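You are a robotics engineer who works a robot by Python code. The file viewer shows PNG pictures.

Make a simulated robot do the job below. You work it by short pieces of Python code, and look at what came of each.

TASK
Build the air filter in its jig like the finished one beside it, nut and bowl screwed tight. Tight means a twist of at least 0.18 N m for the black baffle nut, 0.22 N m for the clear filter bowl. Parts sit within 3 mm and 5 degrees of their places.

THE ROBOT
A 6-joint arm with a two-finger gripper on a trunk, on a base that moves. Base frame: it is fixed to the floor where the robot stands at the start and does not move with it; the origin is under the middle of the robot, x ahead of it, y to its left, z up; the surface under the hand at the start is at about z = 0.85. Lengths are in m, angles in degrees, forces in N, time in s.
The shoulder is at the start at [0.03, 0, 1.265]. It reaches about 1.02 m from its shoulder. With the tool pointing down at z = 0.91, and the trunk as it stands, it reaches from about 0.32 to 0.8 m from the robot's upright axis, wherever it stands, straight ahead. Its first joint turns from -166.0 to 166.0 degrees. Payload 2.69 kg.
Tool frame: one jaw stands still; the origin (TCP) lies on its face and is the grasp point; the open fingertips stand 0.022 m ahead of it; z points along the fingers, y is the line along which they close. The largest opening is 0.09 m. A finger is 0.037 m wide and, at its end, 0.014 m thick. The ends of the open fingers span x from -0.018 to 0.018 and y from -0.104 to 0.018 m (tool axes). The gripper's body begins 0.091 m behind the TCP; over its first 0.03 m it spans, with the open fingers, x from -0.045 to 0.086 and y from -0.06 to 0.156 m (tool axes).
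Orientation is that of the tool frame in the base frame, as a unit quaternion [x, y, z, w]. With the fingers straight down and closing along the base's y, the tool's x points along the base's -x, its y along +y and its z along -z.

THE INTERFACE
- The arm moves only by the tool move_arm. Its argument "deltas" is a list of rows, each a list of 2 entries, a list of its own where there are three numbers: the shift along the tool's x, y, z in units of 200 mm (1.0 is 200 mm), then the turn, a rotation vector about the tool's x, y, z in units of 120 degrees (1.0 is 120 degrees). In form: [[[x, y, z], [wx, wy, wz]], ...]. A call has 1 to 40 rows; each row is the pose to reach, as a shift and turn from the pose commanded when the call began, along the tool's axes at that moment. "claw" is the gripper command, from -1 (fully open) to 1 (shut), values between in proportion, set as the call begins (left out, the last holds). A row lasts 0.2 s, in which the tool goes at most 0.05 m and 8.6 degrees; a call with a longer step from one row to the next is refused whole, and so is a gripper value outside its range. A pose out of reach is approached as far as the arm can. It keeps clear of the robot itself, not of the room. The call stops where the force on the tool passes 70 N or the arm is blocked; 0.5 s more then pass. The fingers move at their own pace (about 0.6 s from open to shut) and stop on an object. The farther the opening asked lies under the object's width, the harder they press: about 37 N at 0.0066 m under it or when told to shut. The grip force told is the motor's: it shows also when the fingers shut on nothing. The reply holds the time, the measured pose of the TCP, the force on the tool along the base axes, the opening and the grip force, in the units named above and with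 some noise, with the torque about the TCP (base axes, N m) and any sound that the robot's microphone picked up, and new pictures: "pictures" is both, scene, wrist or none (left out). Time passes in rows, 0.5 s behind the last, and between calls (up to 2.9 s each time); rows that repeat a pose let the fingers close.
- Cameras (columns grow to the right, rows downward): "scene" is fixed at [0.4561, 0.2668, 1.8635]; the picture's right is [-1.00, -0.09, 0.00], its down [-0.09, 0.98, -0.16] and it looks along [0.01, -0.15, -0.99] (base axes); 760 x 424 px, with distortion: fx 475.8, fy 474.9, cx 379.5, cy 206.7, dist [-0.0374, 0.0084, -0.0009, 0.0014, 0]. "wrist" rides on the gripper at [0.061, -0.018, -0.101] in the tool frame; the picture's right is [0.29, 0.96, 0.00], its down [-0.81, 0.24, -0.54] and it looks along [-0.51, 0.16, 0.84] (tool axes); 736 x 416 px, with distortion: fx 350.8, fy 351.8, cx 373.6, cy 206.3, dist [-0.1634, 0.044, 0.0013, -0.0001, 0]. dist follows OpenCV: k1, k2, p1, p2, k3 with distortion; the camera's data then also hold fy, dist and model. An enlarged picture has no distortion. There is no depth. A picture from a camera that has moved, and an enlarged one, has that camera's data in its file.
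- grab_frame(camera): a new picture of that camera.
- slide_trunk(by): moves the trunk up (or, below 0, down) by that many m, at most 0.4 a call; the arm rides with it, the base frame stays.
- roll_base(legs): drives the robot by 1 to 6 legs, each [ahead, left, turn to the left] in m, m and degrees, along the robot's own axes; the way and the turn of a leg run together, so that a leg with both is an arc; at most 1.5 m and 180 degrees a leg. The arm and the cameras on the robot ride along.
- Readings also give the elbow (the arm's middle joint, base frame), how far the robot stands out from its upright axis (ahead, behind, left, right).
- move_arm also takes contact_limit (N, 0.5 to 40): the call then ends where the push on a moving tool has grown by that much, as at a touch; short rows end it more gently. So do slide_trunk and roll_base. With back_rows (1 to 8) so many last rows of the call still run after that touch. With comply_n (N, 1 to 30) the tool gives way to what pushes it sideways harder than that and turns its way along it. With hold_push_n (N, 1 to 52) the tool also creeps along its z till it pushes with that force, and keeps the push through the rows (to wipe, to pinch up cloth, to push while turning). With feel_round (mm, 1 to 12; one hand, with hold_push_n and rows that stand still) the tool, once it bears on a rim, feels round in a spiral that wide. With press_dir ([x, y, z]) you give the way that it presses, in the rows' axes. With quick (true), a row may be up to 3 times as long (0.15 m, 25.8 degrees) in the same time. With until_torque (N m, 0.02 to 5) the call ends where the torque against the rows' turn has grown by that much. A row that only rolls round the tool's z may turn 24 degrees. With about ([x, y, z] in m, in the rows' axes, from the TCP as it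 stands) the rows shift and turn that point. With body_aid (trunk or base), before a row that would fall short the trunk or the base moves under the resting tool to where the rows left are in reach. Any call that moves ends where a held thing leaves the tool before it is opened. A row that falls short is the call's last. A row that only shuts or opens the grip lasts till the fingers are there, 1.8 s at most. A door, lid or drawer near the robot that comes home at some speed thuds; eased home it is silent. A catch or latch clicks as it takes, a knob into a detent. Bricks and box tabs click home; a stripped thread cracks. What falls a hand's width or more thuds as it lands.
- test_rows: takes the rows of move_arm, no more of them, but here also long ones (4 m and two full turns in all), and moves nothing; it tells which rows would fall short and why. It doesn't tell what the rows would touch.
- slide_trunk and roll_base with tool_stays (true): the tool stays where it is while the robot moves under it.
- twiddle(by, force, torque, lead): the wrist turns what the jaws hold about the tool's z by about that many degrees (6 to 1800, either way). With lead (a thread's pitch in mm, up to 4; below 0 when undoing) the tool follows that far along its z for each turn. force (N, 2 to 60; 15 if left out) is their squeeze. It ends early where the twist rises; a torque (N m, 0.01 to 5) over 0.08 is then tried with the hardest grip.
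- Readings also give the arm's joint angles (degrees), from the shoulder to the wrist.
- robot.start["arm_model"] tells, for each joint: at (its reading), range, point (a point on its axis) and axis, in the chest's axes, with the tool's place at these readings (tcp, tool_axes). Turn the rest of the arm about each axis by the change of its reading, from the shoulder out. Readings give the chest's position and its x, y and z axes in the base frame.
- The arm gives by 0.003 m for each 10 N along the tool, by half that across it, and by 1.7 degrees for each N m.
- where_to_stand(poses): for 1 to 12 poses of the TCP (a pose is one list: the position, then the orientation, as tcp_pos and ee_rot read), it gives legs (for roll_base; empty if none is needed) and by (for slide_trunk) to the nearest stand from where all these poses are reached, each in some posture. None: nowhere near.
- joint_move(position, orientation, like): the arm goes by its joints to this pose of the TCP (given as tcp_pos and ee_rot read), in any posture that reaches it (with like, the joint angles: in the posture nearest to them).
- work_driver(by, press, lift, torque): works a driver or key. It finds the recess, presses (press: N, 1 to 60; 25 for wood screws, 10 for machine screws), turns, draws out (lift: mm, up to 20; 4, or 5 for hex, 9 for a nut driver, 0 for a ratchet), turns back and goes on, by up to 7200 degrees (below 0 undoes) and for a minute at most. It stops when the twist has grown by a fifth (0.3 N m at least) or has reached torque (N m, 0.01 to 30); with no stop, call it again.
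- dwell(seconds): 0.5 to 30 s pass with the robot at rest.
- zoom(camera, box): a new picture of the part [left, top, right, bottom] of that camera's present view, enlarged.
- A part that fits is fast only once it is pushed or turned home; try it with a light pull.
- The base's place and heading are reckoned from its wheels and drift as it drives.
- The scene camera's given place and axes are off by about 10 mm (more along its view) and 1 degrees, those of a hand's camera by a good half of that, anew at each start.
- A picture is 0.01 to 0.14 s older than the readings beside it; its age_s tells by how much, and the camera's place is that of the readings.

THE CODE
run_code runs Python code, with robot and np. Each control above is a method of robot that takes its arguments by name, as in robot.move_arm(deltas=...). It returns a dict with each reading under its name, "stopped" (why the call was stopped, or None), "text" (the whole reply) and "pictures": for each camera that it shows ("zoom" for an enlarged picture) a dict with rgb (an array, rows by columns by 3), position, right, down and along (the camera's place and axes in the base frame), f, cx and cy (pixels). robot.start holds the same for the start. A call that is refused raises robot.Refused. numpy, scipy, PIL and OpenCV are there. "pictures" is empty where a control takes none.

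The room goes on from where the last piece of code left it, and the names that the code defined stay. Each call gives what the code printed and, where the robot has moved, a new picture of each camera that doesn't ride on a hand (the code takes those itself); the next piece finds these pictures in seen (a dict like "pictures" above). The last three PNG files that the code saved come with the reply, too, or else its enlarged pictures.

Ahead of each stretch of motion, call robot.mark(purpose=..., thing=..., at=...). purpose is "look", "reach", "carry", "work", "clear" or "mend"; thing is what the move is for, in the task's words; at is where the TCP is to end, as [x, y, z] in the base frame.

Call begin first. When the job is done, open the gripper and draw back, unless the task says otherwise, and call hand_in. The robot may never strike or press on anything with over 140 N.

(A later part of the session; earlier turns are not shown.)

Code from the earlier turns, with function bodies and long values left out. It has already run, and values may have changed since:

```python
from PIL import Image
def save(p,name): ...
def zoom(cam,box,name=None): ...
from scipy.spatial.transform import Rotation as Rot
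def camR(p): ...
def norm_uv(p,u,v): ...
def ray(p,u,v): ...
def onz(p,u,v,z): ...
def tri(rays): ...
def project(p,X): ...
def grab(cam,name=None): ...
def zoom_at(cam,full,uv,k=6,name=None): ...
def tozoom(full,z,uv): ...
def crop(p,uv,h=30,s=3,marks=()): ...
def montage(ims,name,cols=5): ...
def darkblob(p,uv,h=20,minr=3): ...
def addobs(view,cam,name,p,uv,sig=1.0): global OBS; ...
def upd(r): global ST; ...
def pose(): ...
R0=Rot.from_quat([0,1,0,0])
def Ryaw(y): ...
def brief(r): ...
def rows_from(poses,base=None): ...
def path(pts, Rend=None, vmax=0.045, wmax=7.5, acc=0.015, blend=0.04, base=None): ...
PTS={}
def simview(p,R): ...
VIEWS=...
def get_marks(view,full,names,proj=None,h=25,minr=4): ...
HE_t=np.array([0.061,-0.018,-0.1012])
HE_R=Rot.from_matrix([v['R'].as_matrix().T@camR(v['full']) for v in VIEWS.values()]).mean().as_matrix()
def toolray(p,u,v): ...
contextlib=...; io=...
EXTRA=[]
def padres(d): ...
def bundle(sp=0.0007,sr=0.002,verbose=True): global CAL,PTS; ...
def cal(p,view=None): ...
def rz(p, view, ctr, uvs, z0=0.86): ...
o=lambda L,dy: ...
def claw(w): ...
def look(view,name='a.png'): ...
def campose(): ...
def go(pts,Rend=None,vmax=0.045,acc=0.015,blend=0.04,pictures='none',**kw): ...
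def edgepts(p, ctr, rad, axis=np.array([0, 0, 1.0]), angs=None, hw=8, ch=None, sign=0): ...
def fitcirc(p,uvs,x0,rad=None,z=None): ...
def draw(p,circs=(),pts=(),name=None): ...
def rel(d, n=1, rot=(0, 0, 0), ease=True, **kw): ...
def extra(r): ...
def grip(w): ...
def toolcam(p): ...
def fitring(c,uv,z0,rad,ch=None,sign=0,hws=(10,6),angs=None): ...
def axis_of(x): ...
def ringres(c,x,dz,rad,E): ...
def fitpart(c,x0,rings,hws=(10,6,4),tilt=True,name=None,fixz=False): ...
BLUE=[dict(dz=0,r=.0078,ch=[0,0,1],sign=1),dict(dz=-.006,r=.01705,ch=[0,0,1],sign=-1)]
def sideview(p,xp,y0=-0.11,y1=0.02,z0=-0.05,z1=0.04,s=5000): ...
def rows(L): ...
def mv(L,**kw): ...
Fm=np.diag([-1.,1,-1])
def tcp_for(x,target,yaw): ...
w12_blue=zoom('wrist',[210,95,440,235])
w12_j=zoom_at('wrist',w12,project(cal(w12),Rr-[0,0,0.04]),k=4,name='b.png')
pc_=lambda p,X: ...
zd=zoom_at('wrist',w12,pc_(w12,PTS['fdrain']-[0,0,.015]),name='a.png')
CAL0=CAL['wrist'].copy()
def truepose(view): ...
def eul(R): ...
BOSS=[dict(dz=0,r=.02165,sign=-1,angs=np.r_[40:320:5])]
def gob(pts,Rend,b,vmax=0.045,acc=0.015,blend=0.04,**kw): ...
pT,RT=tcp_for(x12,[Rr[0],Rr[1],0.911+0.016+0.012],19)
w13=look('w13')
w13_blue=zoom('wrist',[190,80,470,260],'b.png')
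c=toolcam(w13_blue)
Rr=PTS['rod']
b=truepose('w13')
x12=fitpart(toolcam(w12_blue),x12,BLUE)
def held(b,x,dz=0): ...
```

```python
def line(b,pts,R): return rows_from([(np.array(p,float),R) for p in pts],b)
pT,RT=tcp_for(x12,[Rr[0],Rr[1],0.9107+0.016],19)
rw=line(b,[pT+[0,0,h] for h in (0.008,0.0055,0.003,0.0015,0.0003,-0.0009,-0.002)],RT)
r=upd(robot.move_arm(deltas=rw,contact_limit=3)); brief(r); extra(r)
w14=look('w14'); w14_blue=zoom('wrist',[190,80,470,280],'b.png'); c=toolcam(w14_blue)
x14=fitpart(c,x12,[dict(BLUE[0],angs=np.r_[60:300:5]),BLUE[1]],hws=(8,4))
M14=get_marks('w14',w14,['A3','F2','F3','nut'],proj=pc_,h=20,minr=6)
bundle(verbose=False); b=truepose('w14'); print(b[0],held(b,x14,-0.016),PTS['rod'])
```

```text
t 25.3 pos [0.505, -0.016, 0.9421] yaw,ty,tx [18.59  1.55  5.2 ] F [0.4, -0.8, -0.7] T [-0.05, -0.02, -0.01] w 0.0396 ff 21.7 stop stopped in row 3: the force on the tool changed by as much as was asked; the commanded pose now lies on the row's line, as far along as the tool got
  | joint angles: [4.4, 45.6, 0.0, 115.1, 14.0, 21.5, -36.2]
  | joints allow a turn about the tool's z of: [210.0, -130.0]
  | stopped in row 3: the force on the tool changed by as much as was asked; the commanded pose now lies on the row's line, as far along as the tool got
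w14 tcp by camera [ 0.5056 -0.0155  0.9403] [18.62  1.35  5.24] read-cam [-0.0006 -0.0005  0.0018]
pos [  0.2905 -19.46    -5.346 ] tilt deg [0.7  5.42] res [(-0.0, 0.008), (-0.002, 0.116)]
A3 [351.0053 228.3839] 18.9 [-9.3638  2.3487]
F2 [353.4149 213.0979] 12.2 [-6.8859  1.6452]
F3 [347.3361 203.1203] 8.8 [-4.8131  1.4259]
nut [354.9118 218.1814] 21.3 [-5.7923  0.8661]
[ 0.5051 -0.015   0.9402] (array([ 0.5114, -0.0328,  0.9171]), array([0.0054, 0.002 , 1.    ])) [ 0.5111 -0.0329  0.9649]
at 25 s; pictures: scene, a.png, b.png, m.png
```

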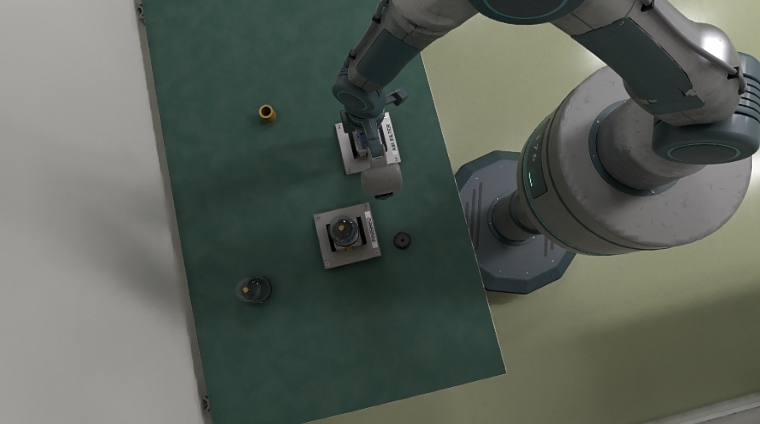

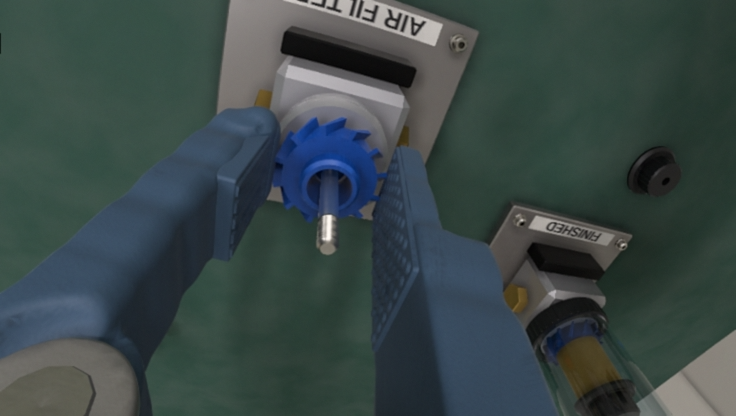

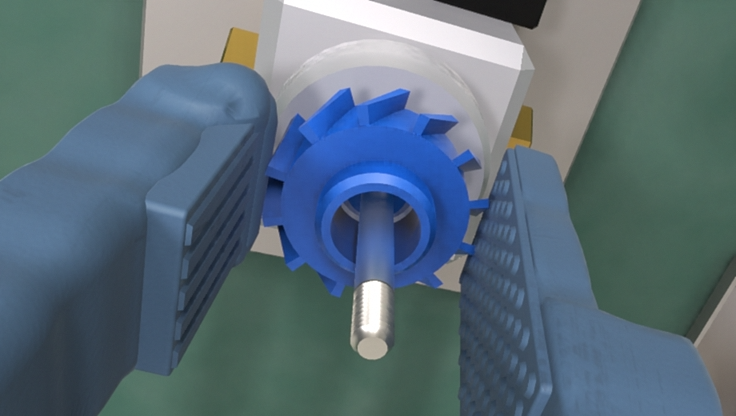

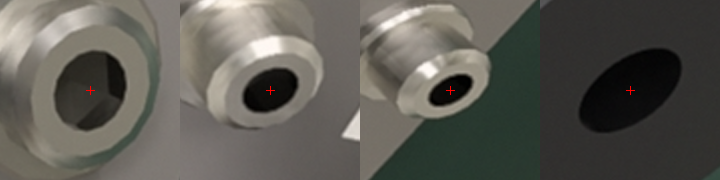

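```python
zb=zoom('wrist',[270,150,392,218]); zt=zoom('wrist',[268,205,390,273])
c=cal(zb,'w14'); Rr=PTS['rod']; hb,ha=held(b,x14,-0.016)
montage([np.array(zb['rgb']).astype(np.uint8),draw(c,[([Rr[0],Rr[1],0.9173],0.0065),(hb,0.0078,ha)]),draw(cal(zt,'w14'),[(Rr,0.00215)])],'a.png',1)
xx=fitpart(toolcam(zb),x14,[dict(BLUE[0],angs=np.r_[40:320:4])],hws=(10,5)); print(held(b,xx,-0.016))
xr=fitpart(cal(zt,'w14'),Rr,[dict(dz=0,r=0.00215,sign=-1)],hws=(8,5),tilt=False,fixz=True)
```

```text
pos [ -0.021  -19.4477  -4.6588] tilt deg [0.63 5.53] res [(-0.001, 0.002)]
(array([ 0.5111, -0.033 ,  0.9177]), array([0.0036, 0.0034, 1.    ]))
pos [511.0295 -33.2107 964.858 ] tilt deg [0. 0.] res [(-0.051, 0.051)]
at 25 s; pictures: a.png
```

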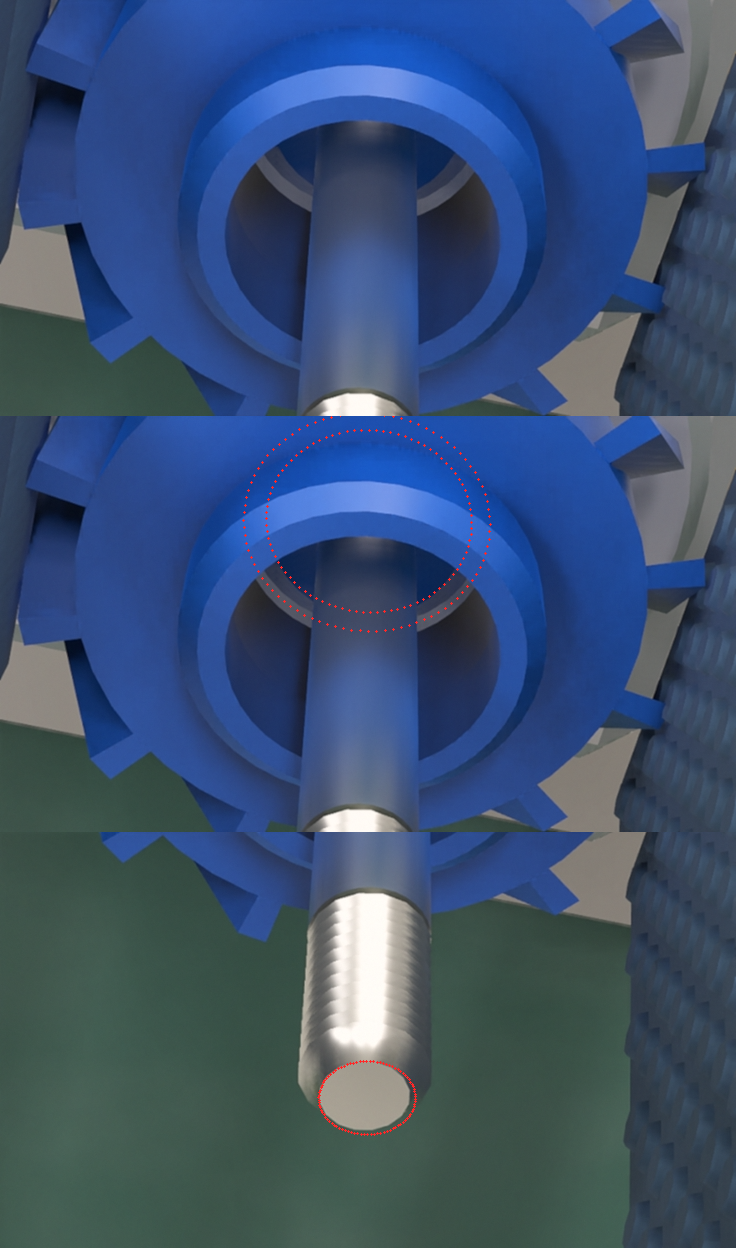

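```python
def wmove(L,b,**kw):
    # shifts in base axes, orientation kept
    return mv([(b[1].inv().apply(d),(0,0,0)) for d in L],**kw)
r=wmove([(-0.0001,-0.0003,-h) for h in (0.001,0.0025,0.004,0.0055,0.0067,0.0078,0.009)],b,contact_limit=6)
def relook(view,names=('A3','F2','F3','nut'),h=20,minr=6):
    w=look(view)
    with contextlib.redirect_stdout(io.StringIO()): get_marks(view,w,list(names),proj=pc_,h=h,minr=minr)
    bundle(verbose=False); b=truepose(view); print('true',b[0],eul(b[1]),'corr',CAL['v'][view],'rod',PTS['rod']); return w,b
w15,b=relook('w15'); w15_blue=zoom('wrist',[240,105,420,230]); c=toolcam(w15_blue)
x15=fitpart(c,x14,[dict(BLUE[0],angs=np.r_[60:300:5]),BLUE[1]],hws=(8,4),name='b.png'); print(held(b,x15,-0.016))
```

```text
t 27.5 pos [0.5062, -0.0157, 0.9332] yaw,ty,tx [18.59  1.55  5.2 ] F [0.0, 0.1, 0.7] T [-0.01, 0.0, -0.02] w 0.0396 ff 21.8 stop stopped in row 7: the force on the tool changed by as much as was asked; the commanded pose now lies on the row's line, as far along as the tool got
  | joint angles: [4.5, 46.4, 0.0, 114.9, 14.4, 20.9, -36.7]
  | joints allow a turn about the tool's z of: [210.0, -130.0]
  | stopped in row 7: the force on the tool changed by as much as was asked; the commanded pose now lies on the row's line, as far along as the tool got
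w15 tcp by camera [ 0.5061 -0.0152  0.935 ] [18.52  1.35  5.21] read-cam [ 0.0001 -0.0005 -0.0018]
true [ 0.5053 -0.0155  0.9345] [18.59  1.42  5.16] corr [ 0.0001 -0.0009  0.      0.0014  0.0005 -0.0009] rod [ 0.5113 -0.0328  0.9651]
pos [  0.2831 -19.4519  -5.1716] tilt deg [0.08 4.85] res [(0.002, 0.019), (-0.002, 0.057)]
(array([ 0.5116, -0.0332,  0.9115]), array([-0.001 , -0.0096,  1.    ]))
at 27 s; pictures: scene, a.png, m.png, b.png
```

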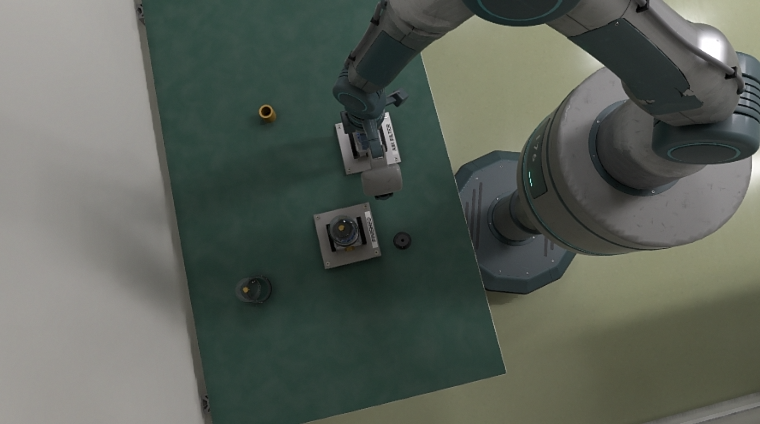

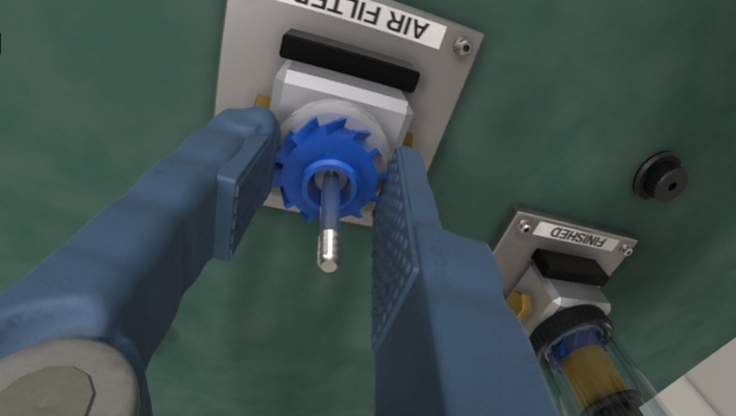

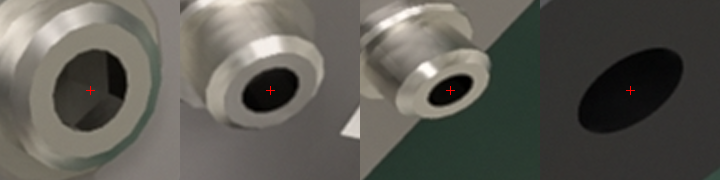

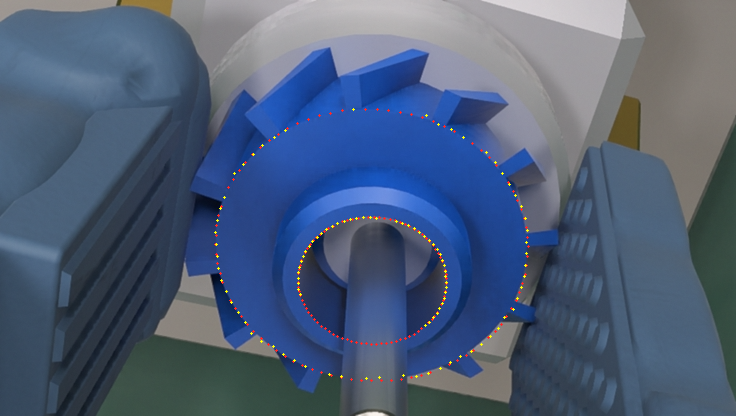

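```python
z=zoom('scene',[237,93,297,133]); E=PTS['el']
EL=[dict(dz=0,r=.015,ch=[1,0,0],sign=-1)]
xe=fitpart(cal(z,'s0'),E,EL,hws=(8,4),tilt=False,fixz=True)
p=b[0]; Rg=Ryaw(19); tg=np.r_[xe[:2],0]+Rg.apply([0,0.0185,0]); tg[2]=0.918
robot.mark(purpose='clear',thing='blue deflector',at=[float(p[0]),float(p[1]),1.0])
grip(0.046)
robot.mark(purpose='reach',thing='filter element',at=[float(tg[0]),float(tg[1]),0.878])
sh=b[1].apply([0,0.003,0]); sh[2]=0
P0=[(p+sh*0.6+[0,0,0.004],b[1]),(p+sh+[0,0,0.016],b[1])]
P=P0+path([p+sh+[0,0,0.082],[tg[0]-0.01,tg[1],0.975],tg],Rg,base=P0[-1],blend=0.045,acc=0.016)
print(np.array([q for q,_ in P]))
r=upd(robot.move_arm(deltas=rows_from(P,b))); brief(r); extra(r)
w16=look('w16'); w16_el=zoom_at('wrist',w16,pc_(w16,E-[0,0,0.01]),k=3,name='b.png'); print(pc_(w16_el,E))
zoom('scene',[337,115,397,155],'c.png');
```

```text
pos [740.0282 -76.7716 883.1305] tilt deg [0. 0.] res [(0.047, 0.048)]
t 28.0 pos [0.5055, -0.016, 0.9344] yaw,ty,tx [18.47  1.66  5.19] F [-0.6, -0.2, -0.4] T [0.01, -0.01, 0.01] w 0.0454 ff 0.1 stop None
[[ 0.5047 -0.0138  0.9385]
 [ 0.5043 -0.0127  0.9505]
 [ 0.5043 -0.0127  0.9611]
 [ 0.5045 -0.0127  0.9869]
 [ 0.5322 -0.0186  1.0099]
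 [ 0.5735 -0.0274  1.0034]
 [ 0.6147 -0.0361  0.9956]
 [ 0.6558 -0.0448  0.9879]
 [ 0.6967 -0.0534  0.979 ]
 [ 0.7269 -0.0591  0.9538]
 [ 0.7322 -0.0593  0.9285]
 [ 0.734  -0.0593  0.918 ]]
t 30.8 pos [0.735, -0.0594, 0.9176] yaw,ty,tx [18.87  0.24  0.08] F [-0.4, 0.0, 0.1] T [0.02, 0.05, 0.05] w 0.0454 ff 0.1 stop None
  | joint angles: [4.9, 69.0, 0.0, 61.6, 0.2, 49.3, -24.0]
  | joints allow a turn about the tool's z of: [190.0, -140.0]
w16 tcp by camera [ 0.7353 -0.0591  0.9182] [19.    0.13  0.1 ] read-cam [-0.0003 -0.0003 -0.0006]
[373.5841 247.698 ]
at 31 s; pictures: scene, a.png, b.png, c.png
```

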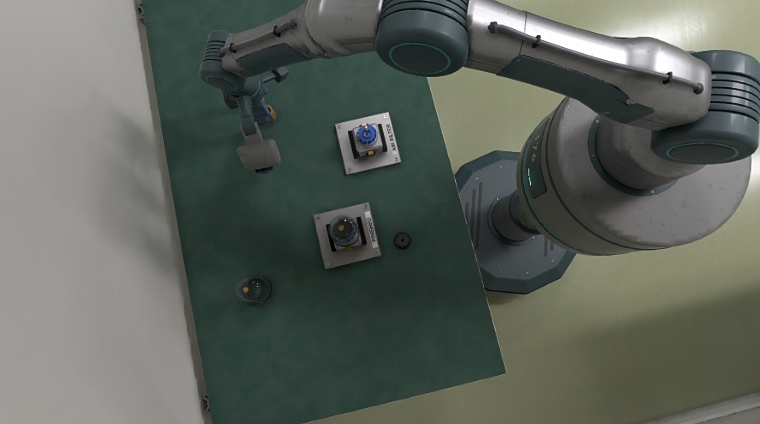

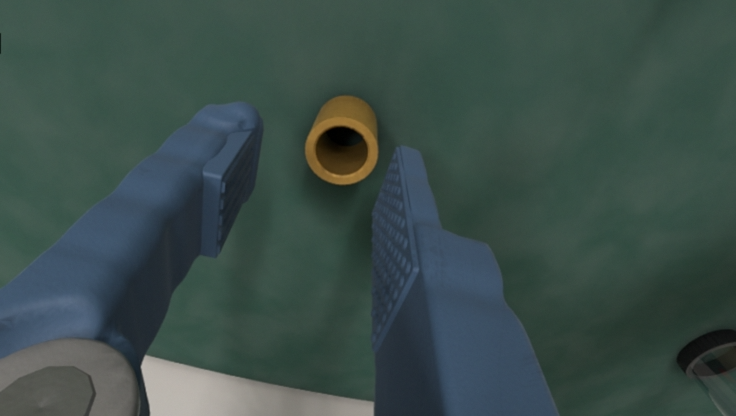

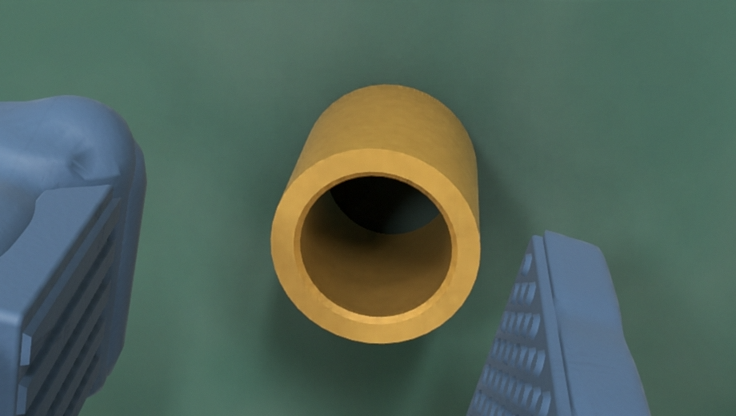

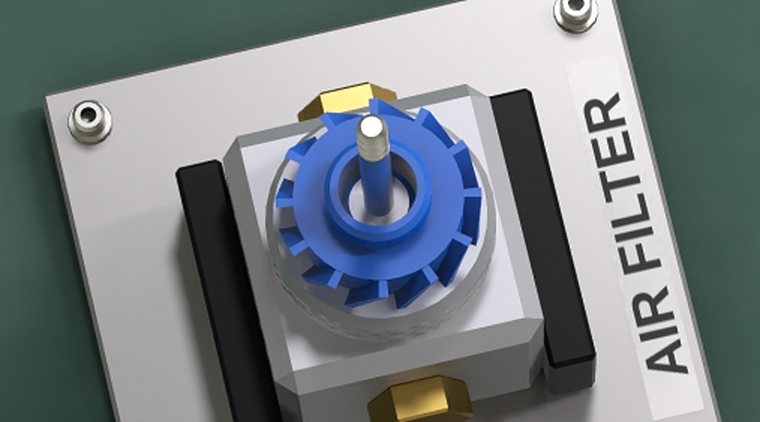

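```python
c=toolcam(w16_el)
EL=[dict(dz=0,r=.015,ch=[1,0,0],sign=-1)]
x16=fitpart(c,onz(c,376,246,-0.035),EL,hws=(10,5))
a=axis_of(x16)
for r_,sg in ((0.0118,1),(0.011,1)):
    e=edgepts(c,x16[:3]-a*(0.0118-r_),r_,a,ch=[1,0,0],sign=sg,hw=3); print(r_,np.median(ringres(c,x16,-(0.0118-r_),r_,e)))
for dz in (-0.034,-0.035):
    e=edgepts(c,x16[:3]+a*dz,.015,a,angs=np.r_[120:240:5],ch=[1,0,0],sign=-1,hw=6); print(dz,np.median(ringres(c,x16,dz,.015,e)))
# deflector spigot
c2=toolcam(w15_blue); a2=axis_of(x15)
for r_,dz in ((0.0095,0),(0.0105,-0.001)):
    e=edgepts(c2,x15[:3]+a2*dz,r_,a2,ch=[0,0,1],hw=5); print(r_,np.median(ringres(c2,x15,dz,r_,e)))
```

```text
pos [ -1.321  -17.9586 -33.9877] tilt deg [-0.15  0.19] res [(0.001, 0.005)]
0.0118 -0.07022076823233817
0.011 -0.1085693692769469
-0.034 -0.042344875995357564
-0.035 -0.26760944306416373
0.0095 -0.0877571397560799
0.0105 0.1838655767010082
at 31 s; pictures: none, as the robot has not moved
```

```python
r=rel([0.0013,-0.0015,0.040],5,claw=claw(0.040))
w17_el=zoom('wrist',[230,110,450,260]); c=toolcam(w17_el)
x17=fitpart(c,[0,-0.0165,0.006],EL,hws=(14,8,5),name='a.png')
if abs(x17[0])<0.002 and -0.0185<x17[1]<-0.0148 and r['stopped'] is None:
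    grip(0.027)
    w18_el=zoom('wrist',[230,110,450,260]); c=toolcam(w18_el)
    x18=fitpart(c,[x17[0],-0.015,x17[2]],EL,hws=(14,8,5),name='b.png')
```

```text
t 32.2 pos [0.7332, -0.0622, 0.8774] yaw,ty,tx [18.87  0.38  0.17] F [0.1, -0.2, -0.8] T [-0.01, 0.05, -0.01] w 0.0395 ff 0.3 stop None
pos [  0.3622 -16.3821   6.0902] tilt deg [-0.22  0.23] res [(-0.001, 0.007)]
t 32.9 pos [0.7341, -0.061, 0.8777] yaw,ty,tx [18.89 -0.19  0.26] F [0.9, 0.0, 1.0] T [-0.02, -0.06, -0.04] w 0.0292 ff 10.7 stop None
pos [  0.0095 -14.9692   5.276 ] tilt deg [0.23 0.33] res [(-0.0, 0.003)]
at 33 s; pictures: scene, a.png, b.png
```

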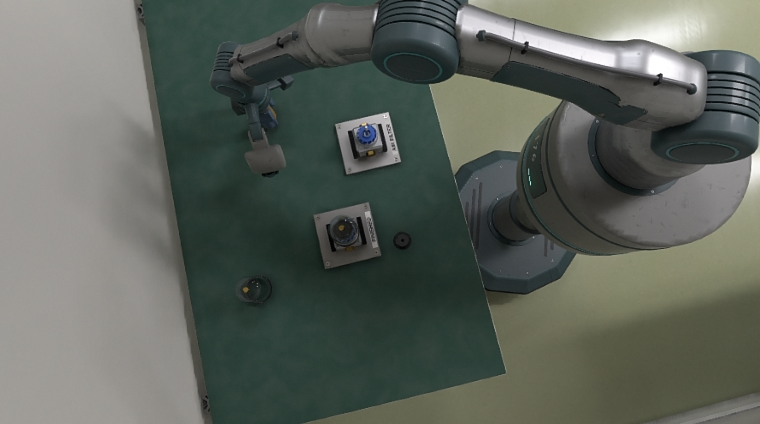

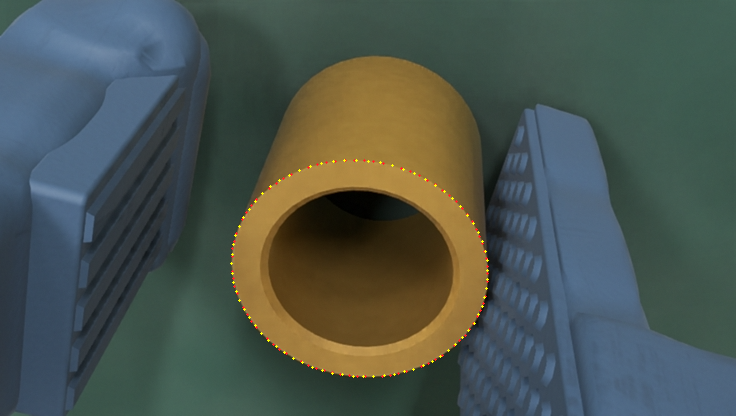

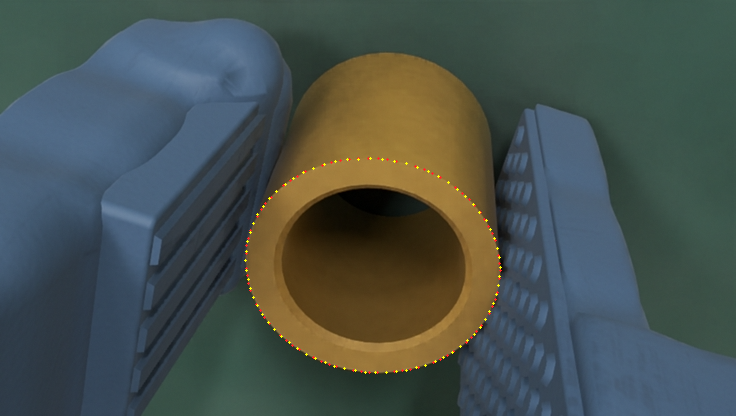

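```python
def spath(pts,Rend,b,blends,vs,acc=0.014,rotspan=(0,1)):
    # rounded polyline with a speed limit per leg (m per row)
    p0,r0=b; P=[p0]+[np.array(p,float) for p in pts]; D=[P[0]];V=[vs[0]]
    def seg(A,v):
        s=D[-1]; n=max(2,int(np.linalg.norm(A-s)/0.001))
        for t in np.linspace(0,1,n)[1:]: D.append(s+(A-s)*t); V.append(v)
    for i in range(1,len(P)-1):
        a,c=P[i-1]-P[i],P[i+1]-P[i]; A=P[i]+a/np.linalg.norm(a)*blends[i-1]; B=P[i]+c/np.linalg.norm(c)*blends[i-1]
        seg(A,vs[i-1]); vc=min(vs[i-1],vs[i],np.sqrt(acc*blends[i-1])*1.1)
        for t in np.linspace(0,1,40)[1:]: D.append((1-t)**2*A+2*t*(1-t)*P[i]+t*t*B); V.append(vc)
    seg(P[-1],vs[-1]); D=np.array(D);V=np.array(V); ds=np.linalg.norm(np.diff(D,axis=0),axis=1)+1e-9; V[0]=V[-1]=0.002
    for i in range(1,len(V)): V[i]=min(V[i],np.sqrt(V[i-1]**2+2*acc*ds[i-1]))
    for i in range(len(V)-2,-1,-1): V[i]=min(V[i],np.sqrt(V[i+1]**2+2*acc*ds[i]))
    T=np.r_[0,np.cumsum(ds/((V[1:]+V[:-1])/2))]; n=int(np.ceil(T[-1])); rv=(r0.inv()*Rend).as_rotvec(degrees=True)
    n=max(n,int(np.ceil(np.linalg.norm(rv)/8/(rotspan[1]-rotspan[0]))))
    out=[]
    for k in range(1,n+1):
        t=k/n; f=np.clip((t-rotspan[0])/(rotspan[1]-rotspan[0]),0,1)
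        out.append((np.array([np.interp(t*T[-1],T,D[:,j]) for j in range(3)]),r0*Rot.from_rotvec(rv*f,degrees=True)))
    return out
def bestpose():
    pc,Rc=campose(); p,R=pose(); return (pc+p)/2,Rot.from_quat([Rc.as_quat(),R.as_quat()]).mean()
def run(P,b,**kw):
    r=upd(robot.move_arm(deltas=rows_from(P,b),**kw)); print(len(P),'rows',end=' '); brief(r); extra(r); return r
Rr=PTS['rod']; b=bestpose(); p=b[0]
pT,RT=tcp_for(x18,[Rr[0],Rr[1],0.921+0.034+0.012],19)
robot.mark(purpose='carry',thing='filter element',at=[float(t) for t in pT-[0,0,0.012]])
P=spath([p+[0,0,0.07],[pT[0]+0.08,pT[1]-0.016,1.042],[pT[0],pT[1],1.042],pT],RT,b,[0.05,0.045,0.03],[0.045,0.045,0.045,0.016],rotspan=(0.1,0.7))
print(np.array([q for q,_ in P]))
r=run(P,b)
w19,b=relook('w19'); w19_el=zoom('wrist',[230,95,460,250],'b.png'); c=toolcam(w19_el)
x19=fitpart(c,x18,EL,hws=(8,4)); print(held(b,x19,-0.034), project(cal(w19_el,'w19'),PTS['rod']))
```

```text
[[ 0.7343 -0.0607  0.8859]
 [ 0.7339 -0.0606  0.9068]
 [ 0.7277 -0.0595  0.9337]
 [ 0.7131 -0.057   0.957 ]
 [ 0.6921 -0.0533  0.9745]
 [ 0.6635 -0.0482  0.9928]
 [ 0.6321 -0.0426  1.0129]
 [ 0.6088 -0.0385  1.0266]
 [ 0.5847 -0.034   1.036 ]
 [ 0.5593 -0.0291  1.0411]
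 [ 0.5368 -0.0247  1.042 ]
 [ 0.5219 -0.0217  1.0397]
 [ 0.5106 -0.0194  1.0303]
 [ 0.5066 -0.0186  1.0158]
 [ 0.5064 -0.0186  1.0005]
 [ 0.5064 -0.0186  0.9853]
 [ 0.5064 -0.0186  0.9701]
 [ 0.5064 -0.0186  0.9618]]
18 rows t 37.0 pos [0.5051, -0.0204, 0.9625] yaw,ty,tx [18.89  0.15  0.21] F [-0.2, 0.2, -0.8] T [0.01, 0.04, -0.01] w 0.0292 ff 10.9 stop None
  | joint angles: [2.5, 42.2, 0.0, 116.8, 0.7, 21.0, -22.0]
  | joints allow a turn about the tool's z of: [190.0, -150.0]
w19 tcp by camera [ 0.5062 -0.0191  0.9641] [18.95  0.13  0.26] read-cam [-0.0011 -0.0013 -0.0016]
true [ 0.5057 -0.0187  0.9633] [18.97  0.17  0.2 ] corr [ 0.0006 -0.0004  0.0005  0.0012 -0.0001 -0.0005] rod [ 0.5114 -0.0328  0.9652]
pos [ -0.0155 -14.9682   5.3007] tilt deg [0.2 0.3] res [(-0.0, 0.007)]
(array([ 0.5104, -0.033 ,  0.9345]), array([0.0047, 0.0025, 1.    ])) [358.6469 294.9609]
at 37 s; pictures: scene, a.png, m.png, b.png
```

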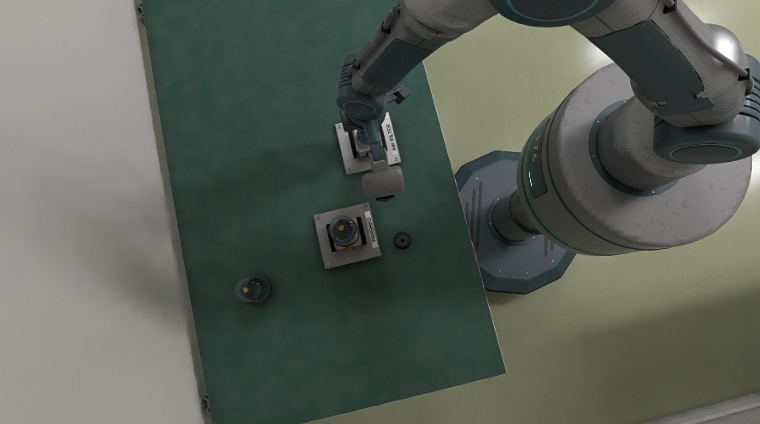

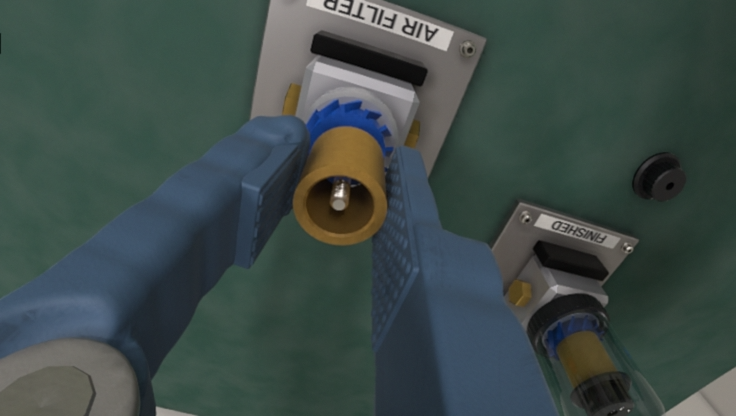

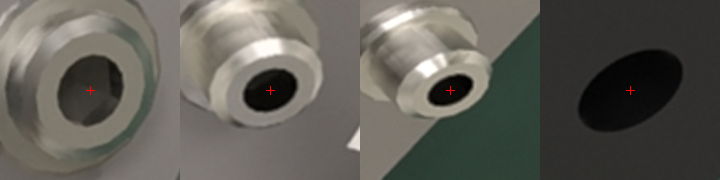

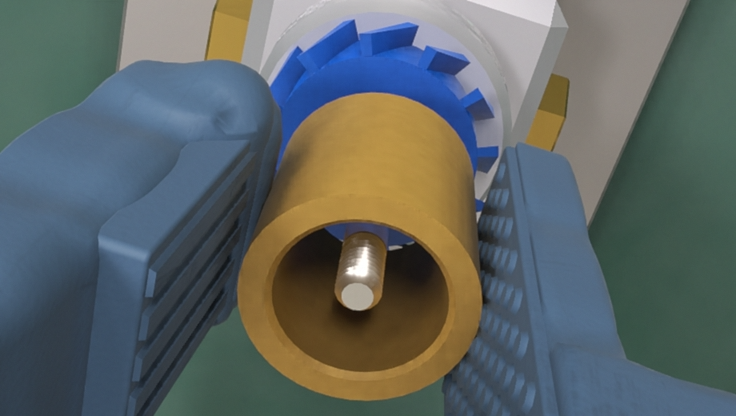

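```python
addobs('w19','wrist','rod',w19_el,(357.5,296.5),1); bundle(verbose=False); b=truepose('w19'); Rr=PTS['rod']
x19=fitpart(toolcam(w19_el),x19,EL,hws=(4,))
hb,ha=held(b,x19,-0.034); d=np.array([Rr[0]+0.0001,Rr[1]-0.0001,0.921])-hb; print(d)
r=wmove([d+[0,0,h] for h in (0.0095,0.007,0.005,0.003,0.0015,0.0002,-0.001,-0.002,-0.003)],b,contact_limit=5)
w20,b=relook('w20'); w20_el=zoom('wrist',[230,105,460,260],'b.png'); c=toolcam(w20_el)
x20=fitpart(c,x19,EL,hws=(12,8,4)); print(held(b,x20,-0.034), project(cal(w20_el,'w20'),PTS['rod']))
```

```text
pos [  0.012  -14.9627   5.2913] tilt deg [0.17 0.26] res [(0.003, 0.016)]
[ 0.0011 -0.     -0.0134]
t 39.4 pos [0.5081, -0.0189, 0.95] yaw,ty,tx [18.89  0.15  0.21] F [0.1, 1.0, 1.2] T [0.01, 0.01, 0.0] w 0.0292 ff 10.6 stop stopped in row 9: the force on the tool changed by as much as was asked; the commanded pose now lies on the row's line, as far along as the tool got
  | joint angles: [2.4, 44.0, 0.0, 116.2, 0.6, 19.8, -21.9]
  | joints allow a turn about the tool's z of: [190.0, -150.0]
  | stopped in row 9: the force on the tool changed by as much as was asked; the commanded pose now lies on the row's line, as far along as the tool got
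w20 tcp by camera [ 0.5076 -0.0196  0.9498] [19.    0.02  0.25] read-cam [0.0005 0.0007 0.0002]
true [ 0.5075 -0.0187  0.95  ] [18.97  0.03  0.29] corr [ 0.0007  0.0004  0.0001 -0.0002  0.0002  0.0008] rod [ 0.5115 -0.033   0.9653]
pos [ -0.0459 -14.9902   5.3462] tilt deg [-0.09  0.17] res [(-0.001, 0.004)]
(array([ 0.5124, -0.0329,  0.9213]), array([-0.0019, -0.0027,  1.    ])) [356.5549 319.5105]
at 39 s; pictures: scene, a.png, m.png, b.png
```

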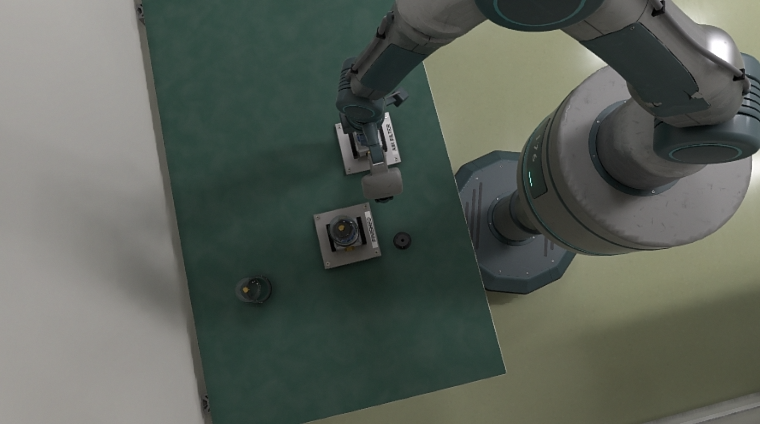

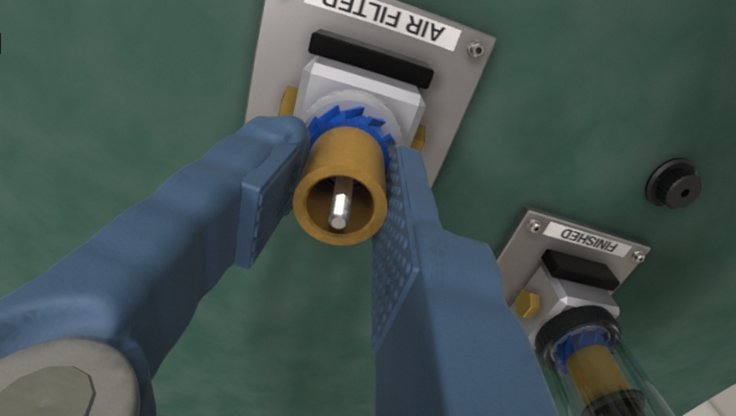

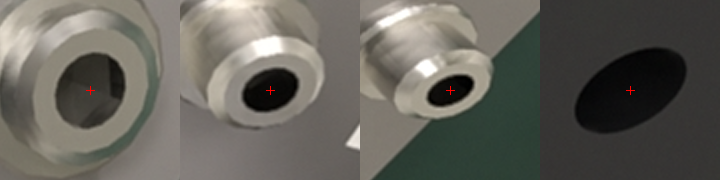

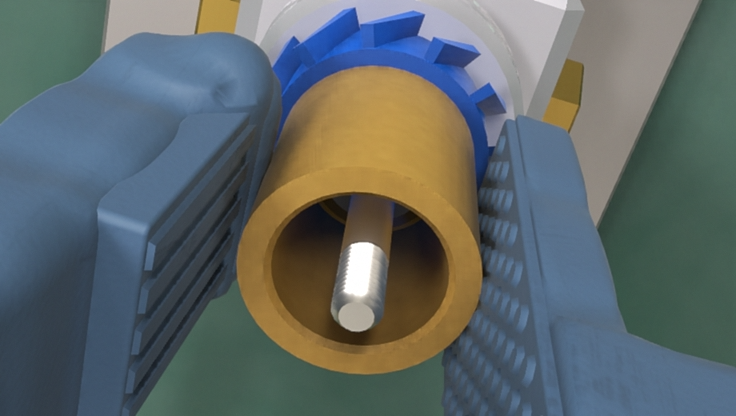

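```python
N=PTS['nut'].copy(); print(N)
xn=np.r_[0,-0.0155,-0.0305,0,np.tan(np.radians(10))]
_,Rg=tcp_for(xn,N,22)
# fixed tip 3.5 mm off the knob, 24 mm above its grasp height
ydir=Ryaw(22).apply([0,1,0]); tip=N+ydir*(0.0136+0.0035); tip[2]=0.8545
pG=tip-Rg.apply([0,0,0.0226]); pH=pG+[0,0,0.024]; print(pG,eul(Rg))
p=b[0]
robot.mark(purpose='clear',thing='filter element',at=[float(p[0]),float(p[1]),1.01])
grip(0.038)
robot.mark(purpose='reach',thing='black baffle nut',at=[float(t) for t in pG])
sh=b[1].apply([0,0.003,0]); P0=[(p+sh*0.8+[0,0,0.003],b[1])]
P=P0+spath([p+sh+[0,0,0.076],[pH[0],pH[1],0.975],pH],Rg,P0[-1],[0.03,0.05],[0.03,0.045,0.03],rotspan=(0.3,0.85))
print(np.array([q for q,_ in P]))
r=run(P,b)
w21=look('w21'); w21_nut=zoom_at('wrist',w21,pc_(w21,N-[0,0,0.007]),k=3.6); print(pc_(w21_nut,N))
Image.fromarray(np.clip(np.array(w21_nut['rgb'])*2.0,0,255).astype(np.uint8)).save('b.png')
zoom('scene',[337,112,397,152],'c.png');
```

```text
[0.417  0.1772 0.865 ]
[0.4121 0.1894 0.8768] [21.7   3.73  9.29]
t 40.0 pos [0.5081, -0.0191, 0.9499] yaw,ty,tx [18.89  0.15  0.21] F [0.5, 0.1, 0.5] T [-0.02, 0.03, -0.01] w 0.0379 ff 0.0 stop None
[[ 0.5067 -0.0165  0.953 ]
 [ 0.5067 -0.0164  0.961 ]
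 [ 0.5066 -0.0162  0.9812]
 [ 0.5063 -0.0154  1.0046]
 [ 0.501  -0.0038  1.0198]
 [ 0.4921  0.0154  1.0183]
 [ 0.4799  0.042   1.0116]
 [ 0.4634  0.078   1.0027]
 [ 0.4463  0.1151  0.9935]
 [ 0.4323  0.1454  0.9859]
 [ 0.4219  0.1681  0.9756]
 [ 0.4146  0.184   0.9552]
 [ 0.4121  0.1893  0.9289]
 [ 0.4121  0.1894  0.9087]
 [ 0.4121  0.1894  0.9008]]
15 rows t 44.0 pos [0.4112, 0.1886, 0.9016] yaw,ty,tx [21.78  4.15  8.79] F [-0.6, -0.1, 0.3] T [-0.03, -0.02, -0.01] w 0.0379 ff 0.0 stop None
  | joint angles: [-20.8, 48.7, 0.0, 123.2, 49.1, 12.9, -49.6]
  | joints allow a turn about the tool's z of: [220.0, -120.0]
w21 tcp by camera [0.4113 0.1898 0.9009] [21.78  3.95  8.94] read-cam [-0.0001 -0.0012  0.0007]
[382.4516 244.406 ]
at 44 s; pictures: scene, a.png, b.png, c.png
```

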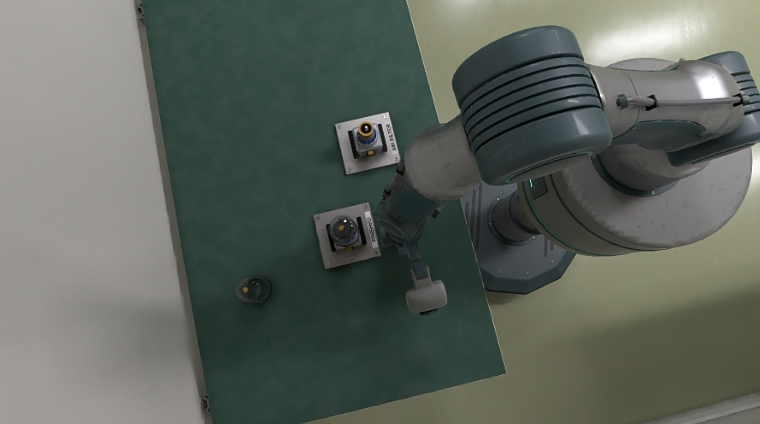

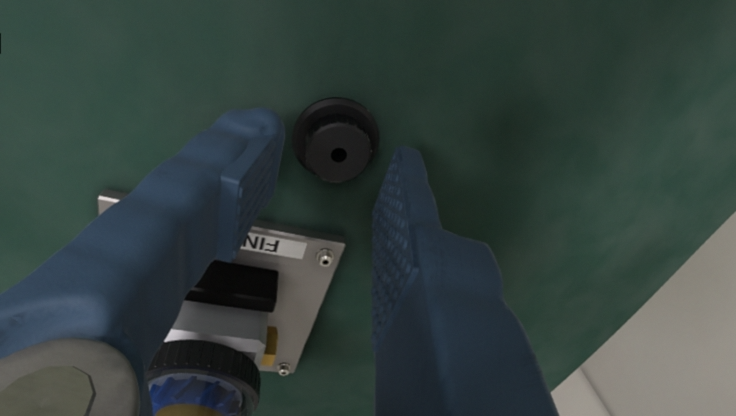

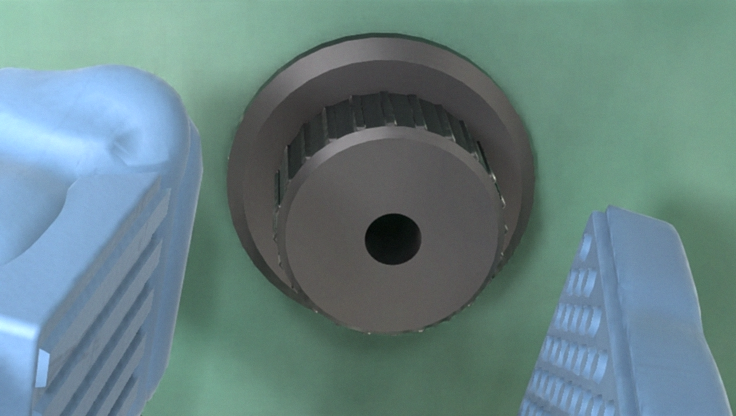

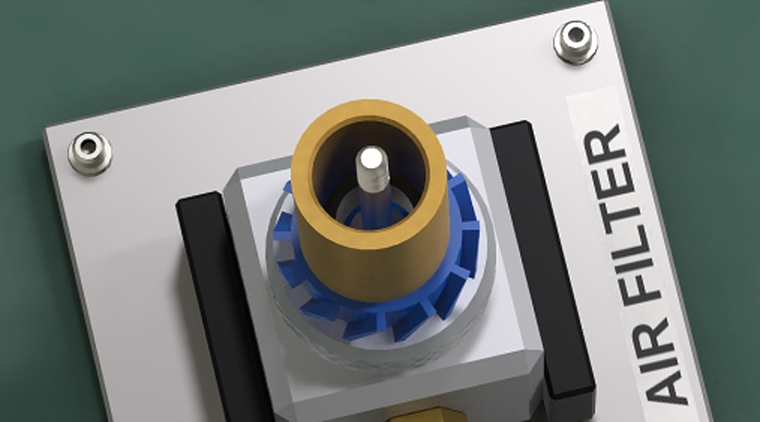

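```python
M=get_marks('w21',w21,['F3','F4'],proj=pc_,h=25,minr=7)
c=cal(w21_nut); x=onz(c,393,239,N[2]); e=edgepts(c,x,0.00335,sign=1,hw=5); xx,res=fitcirc(c,e,x,0.00335,z=N[2]); print(xx,res)
addobs('w21','wrist','nut',w21_nut,project(c,np.r_[xx[:2],N[2]]),1)
bundle(verbose=False); N=PTS['nut'].copy(); b=truepose('w21'); print(N,b[0],eul(b[1]),CAL['v']['w21'])
print('hole',rz(w21_nut,'w21',N,e[::6]))
print('top flat',rz(w21_nut,'w21',N,[(286,232),(498,238),(392,138),(390,331),(320,165),(467,168)]))
print('chamfer',rz(w21_nut,'w21',N,[(278,222),(390,126),(310,157),(470,155),(503,230)]))
print('knob base',rz(w21_nut,'w21',N,[(385,93),(305,124),(460,122),(276,185)]))
print('skirt flat',rz(w21_nut,'w21',N,[(243,185),(380,61),(522,190),(280,103),(485,105)]))
print('skirt rim top',rz(w21_nut,'w21',N,[(227,180),(380,37),(535,180),(270,83),(492,83),(270,280)]))
print('skirt rim bot',rz(w21_nut,'w21',N,[(380,32),(300,52),(460,52)]))
```

```text
F3 [394.9863 201.5361] 16.7 [13.1238 -6.0899]
F4 [395.2822 199.6341] 9.6 [ 7.8223 -0.695 ]
[0.4158 0.1778 0.0033] 0.010052601249838089
[0.4164 0.1774 0.8648] [0.4121 0.1894 0.9007] [21.77  3.96  8.9 ] [-0.0007  0.0003  0.0003  0.0006 -0.0005 -0.    ]
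hole D 6.7 z 0.8649 res 0.03
top flat D 24.9 z 0.8650 res 0.15
chamfer D 26.8 z 0.8635 res 0.07
knob base D 27.0 z 0.8529 res 0.06
skirt flat D 34.8 z 0.8534 res 0.24
skirt rim top D 38.8 z 0.8508 res 0.20
skirt rim bot D 39.7 z 0.8497 res 0.06
at 44 s; pictures: m.png
```

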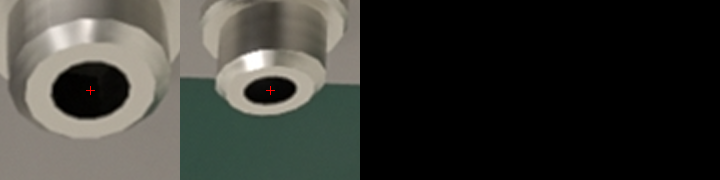

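```python
NUT=[dict(dz=0,r=.00335,sign=1),dict(dz=0,r=.0125),dict(dz=-0.012,r=.0175,angs=np.r_[110:250:5]),dict(dz=-0.001,r=.0135,angs=np.r_[125:235:5],sign=-1)]
c=toolcam(w21_nut); x0=np.r_[Fm@b[1].inv().apply(N-b[0]),0,0]; a=Fm@b[1].inv().apply([0,0,1]); x0[3:]=a[:2]/a[2]; print(x0[:3]*1000,np.degrees(x0[3:]))
x21=fitpart(c,x0,NUT,hws=(4,3))
Rg=b[1]; tip=N+ydir*0.0165; tip[2]=N[2]-0.012+0.0004; pG=tip-Rg.apply([0,0,0.0226]); d=pG-b[0]; print(d)
r=wmove([d*[1,1,0]*min(1,f*1.5)+d*[0,0,f] for f in (0.2,0.4,0.6,0.8,0.93,1)],b,contact_limit=4)
w22_nut=zoom('wrist',[230,95,440,225]); c=toolcam(w22_nut)
x0[:3]=Fm@b[1].inv().apply(N-pG); print(x0[:3]*1000)
x22=fitpart(c,x0,NUT[:1],hws=(14,8,4),tilt=False); x22=fitpart(c,x22,NUT,hws=(4,3),name='b.png')
```

```text
[ -0.3549 -18.682  -33.1523] [-0.3494  9.827 ]
pos [ -0.333  -18.6548 -33.2078] tilt deg [-0.49  9.76] res [(-0.03, 0.03), (0.001, 0.026), (-0.002, 0.006), (0.032, 0.033)]
[-0.0003 -0.0003 -0.0252]
t 45.5 pos [0.4103, 0.1887, 0.8752] yaw,ty,tx [21.66  4.16  8.9 ] F [0.1, 0.9, 0.8] T [0.0, -0.01, -0.01] w 0.0379 ff 0.1 stop None
  | joint angles: [-20.9, 52.4, 0.0, 121.9, 57.4, 11.6, -58.1]
  | joints allow a turn about the tool's z of: [230.0, -110.0]
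[ -0.0995 -14.3017  -8.3781]
pos [  0.2037 -14.841   -9.0412] tilt deg [-0.35  9.83] res [(-0.001, 0.001)]
pos [ -0.1081 -14.8683  -8.5028] tilt deg [-0.51  9.89] res [(-0.027, 0.027), (0.006, 0.02), (-0.004, 0.006), (0.035, 0.055)]
at 46 s; pictures: scene, b.png
```

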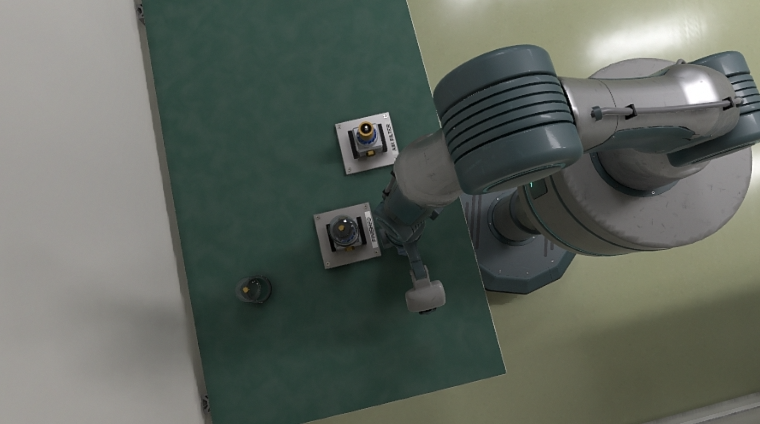

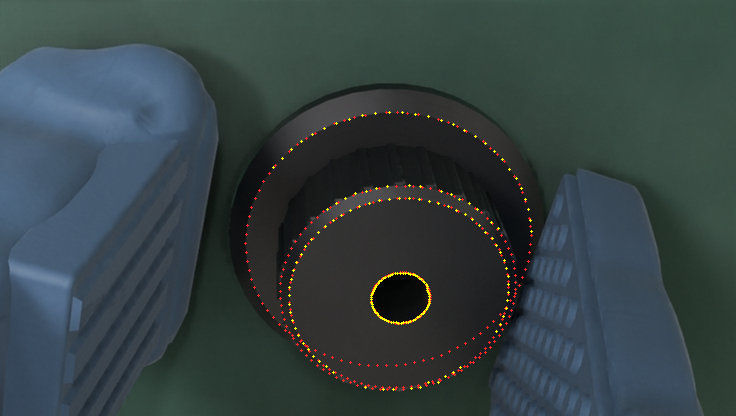

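```python
NUT[0]['r']=0.00332
r=grip(0.023); extra(r)
w23_nut=zoom('wrist',[230,95,440,225]); c=toolcam(w23_nut)
x23=fitpart(c,x22+[0,0.0015,0,0,0],NUT[:1],hws=(14,8,4)); x23=fitpart(c,x23,NUT,hws=(4,3),name='b.png')
```

```text
t 46.9 pos [0.4115, 0.1876, 0.8756] yaw,ty,tx [21.8   3.77  9.21] F [0.1, -0.6, -0.3] T [0.0, 0.02, 0.0] w 0.0259 ff 17.2 stop None
  | mean force: [-0.18, -0.24, 0.38]
  | joint angles: [-20.9, 52.4, 0.0, 122.2, 61.0, 11.4, -61.8]
  | joints allow a turn about the tool's z of: [230.0, -110.0]
pos [ -0.6605 -12.7607  -8.4702] tilt deg [-0.78 10.25] res [(-0.0, 0.0)]
pos [ -0.6453 -12.7593  -8.4934] tilt deg [-0.46 10.25] res [(0.003, 0.003), (0.004, 0.025), (0.004, 0.025), (0.039, 0.039)]
at 47 s; pictures: scene, b.png
```

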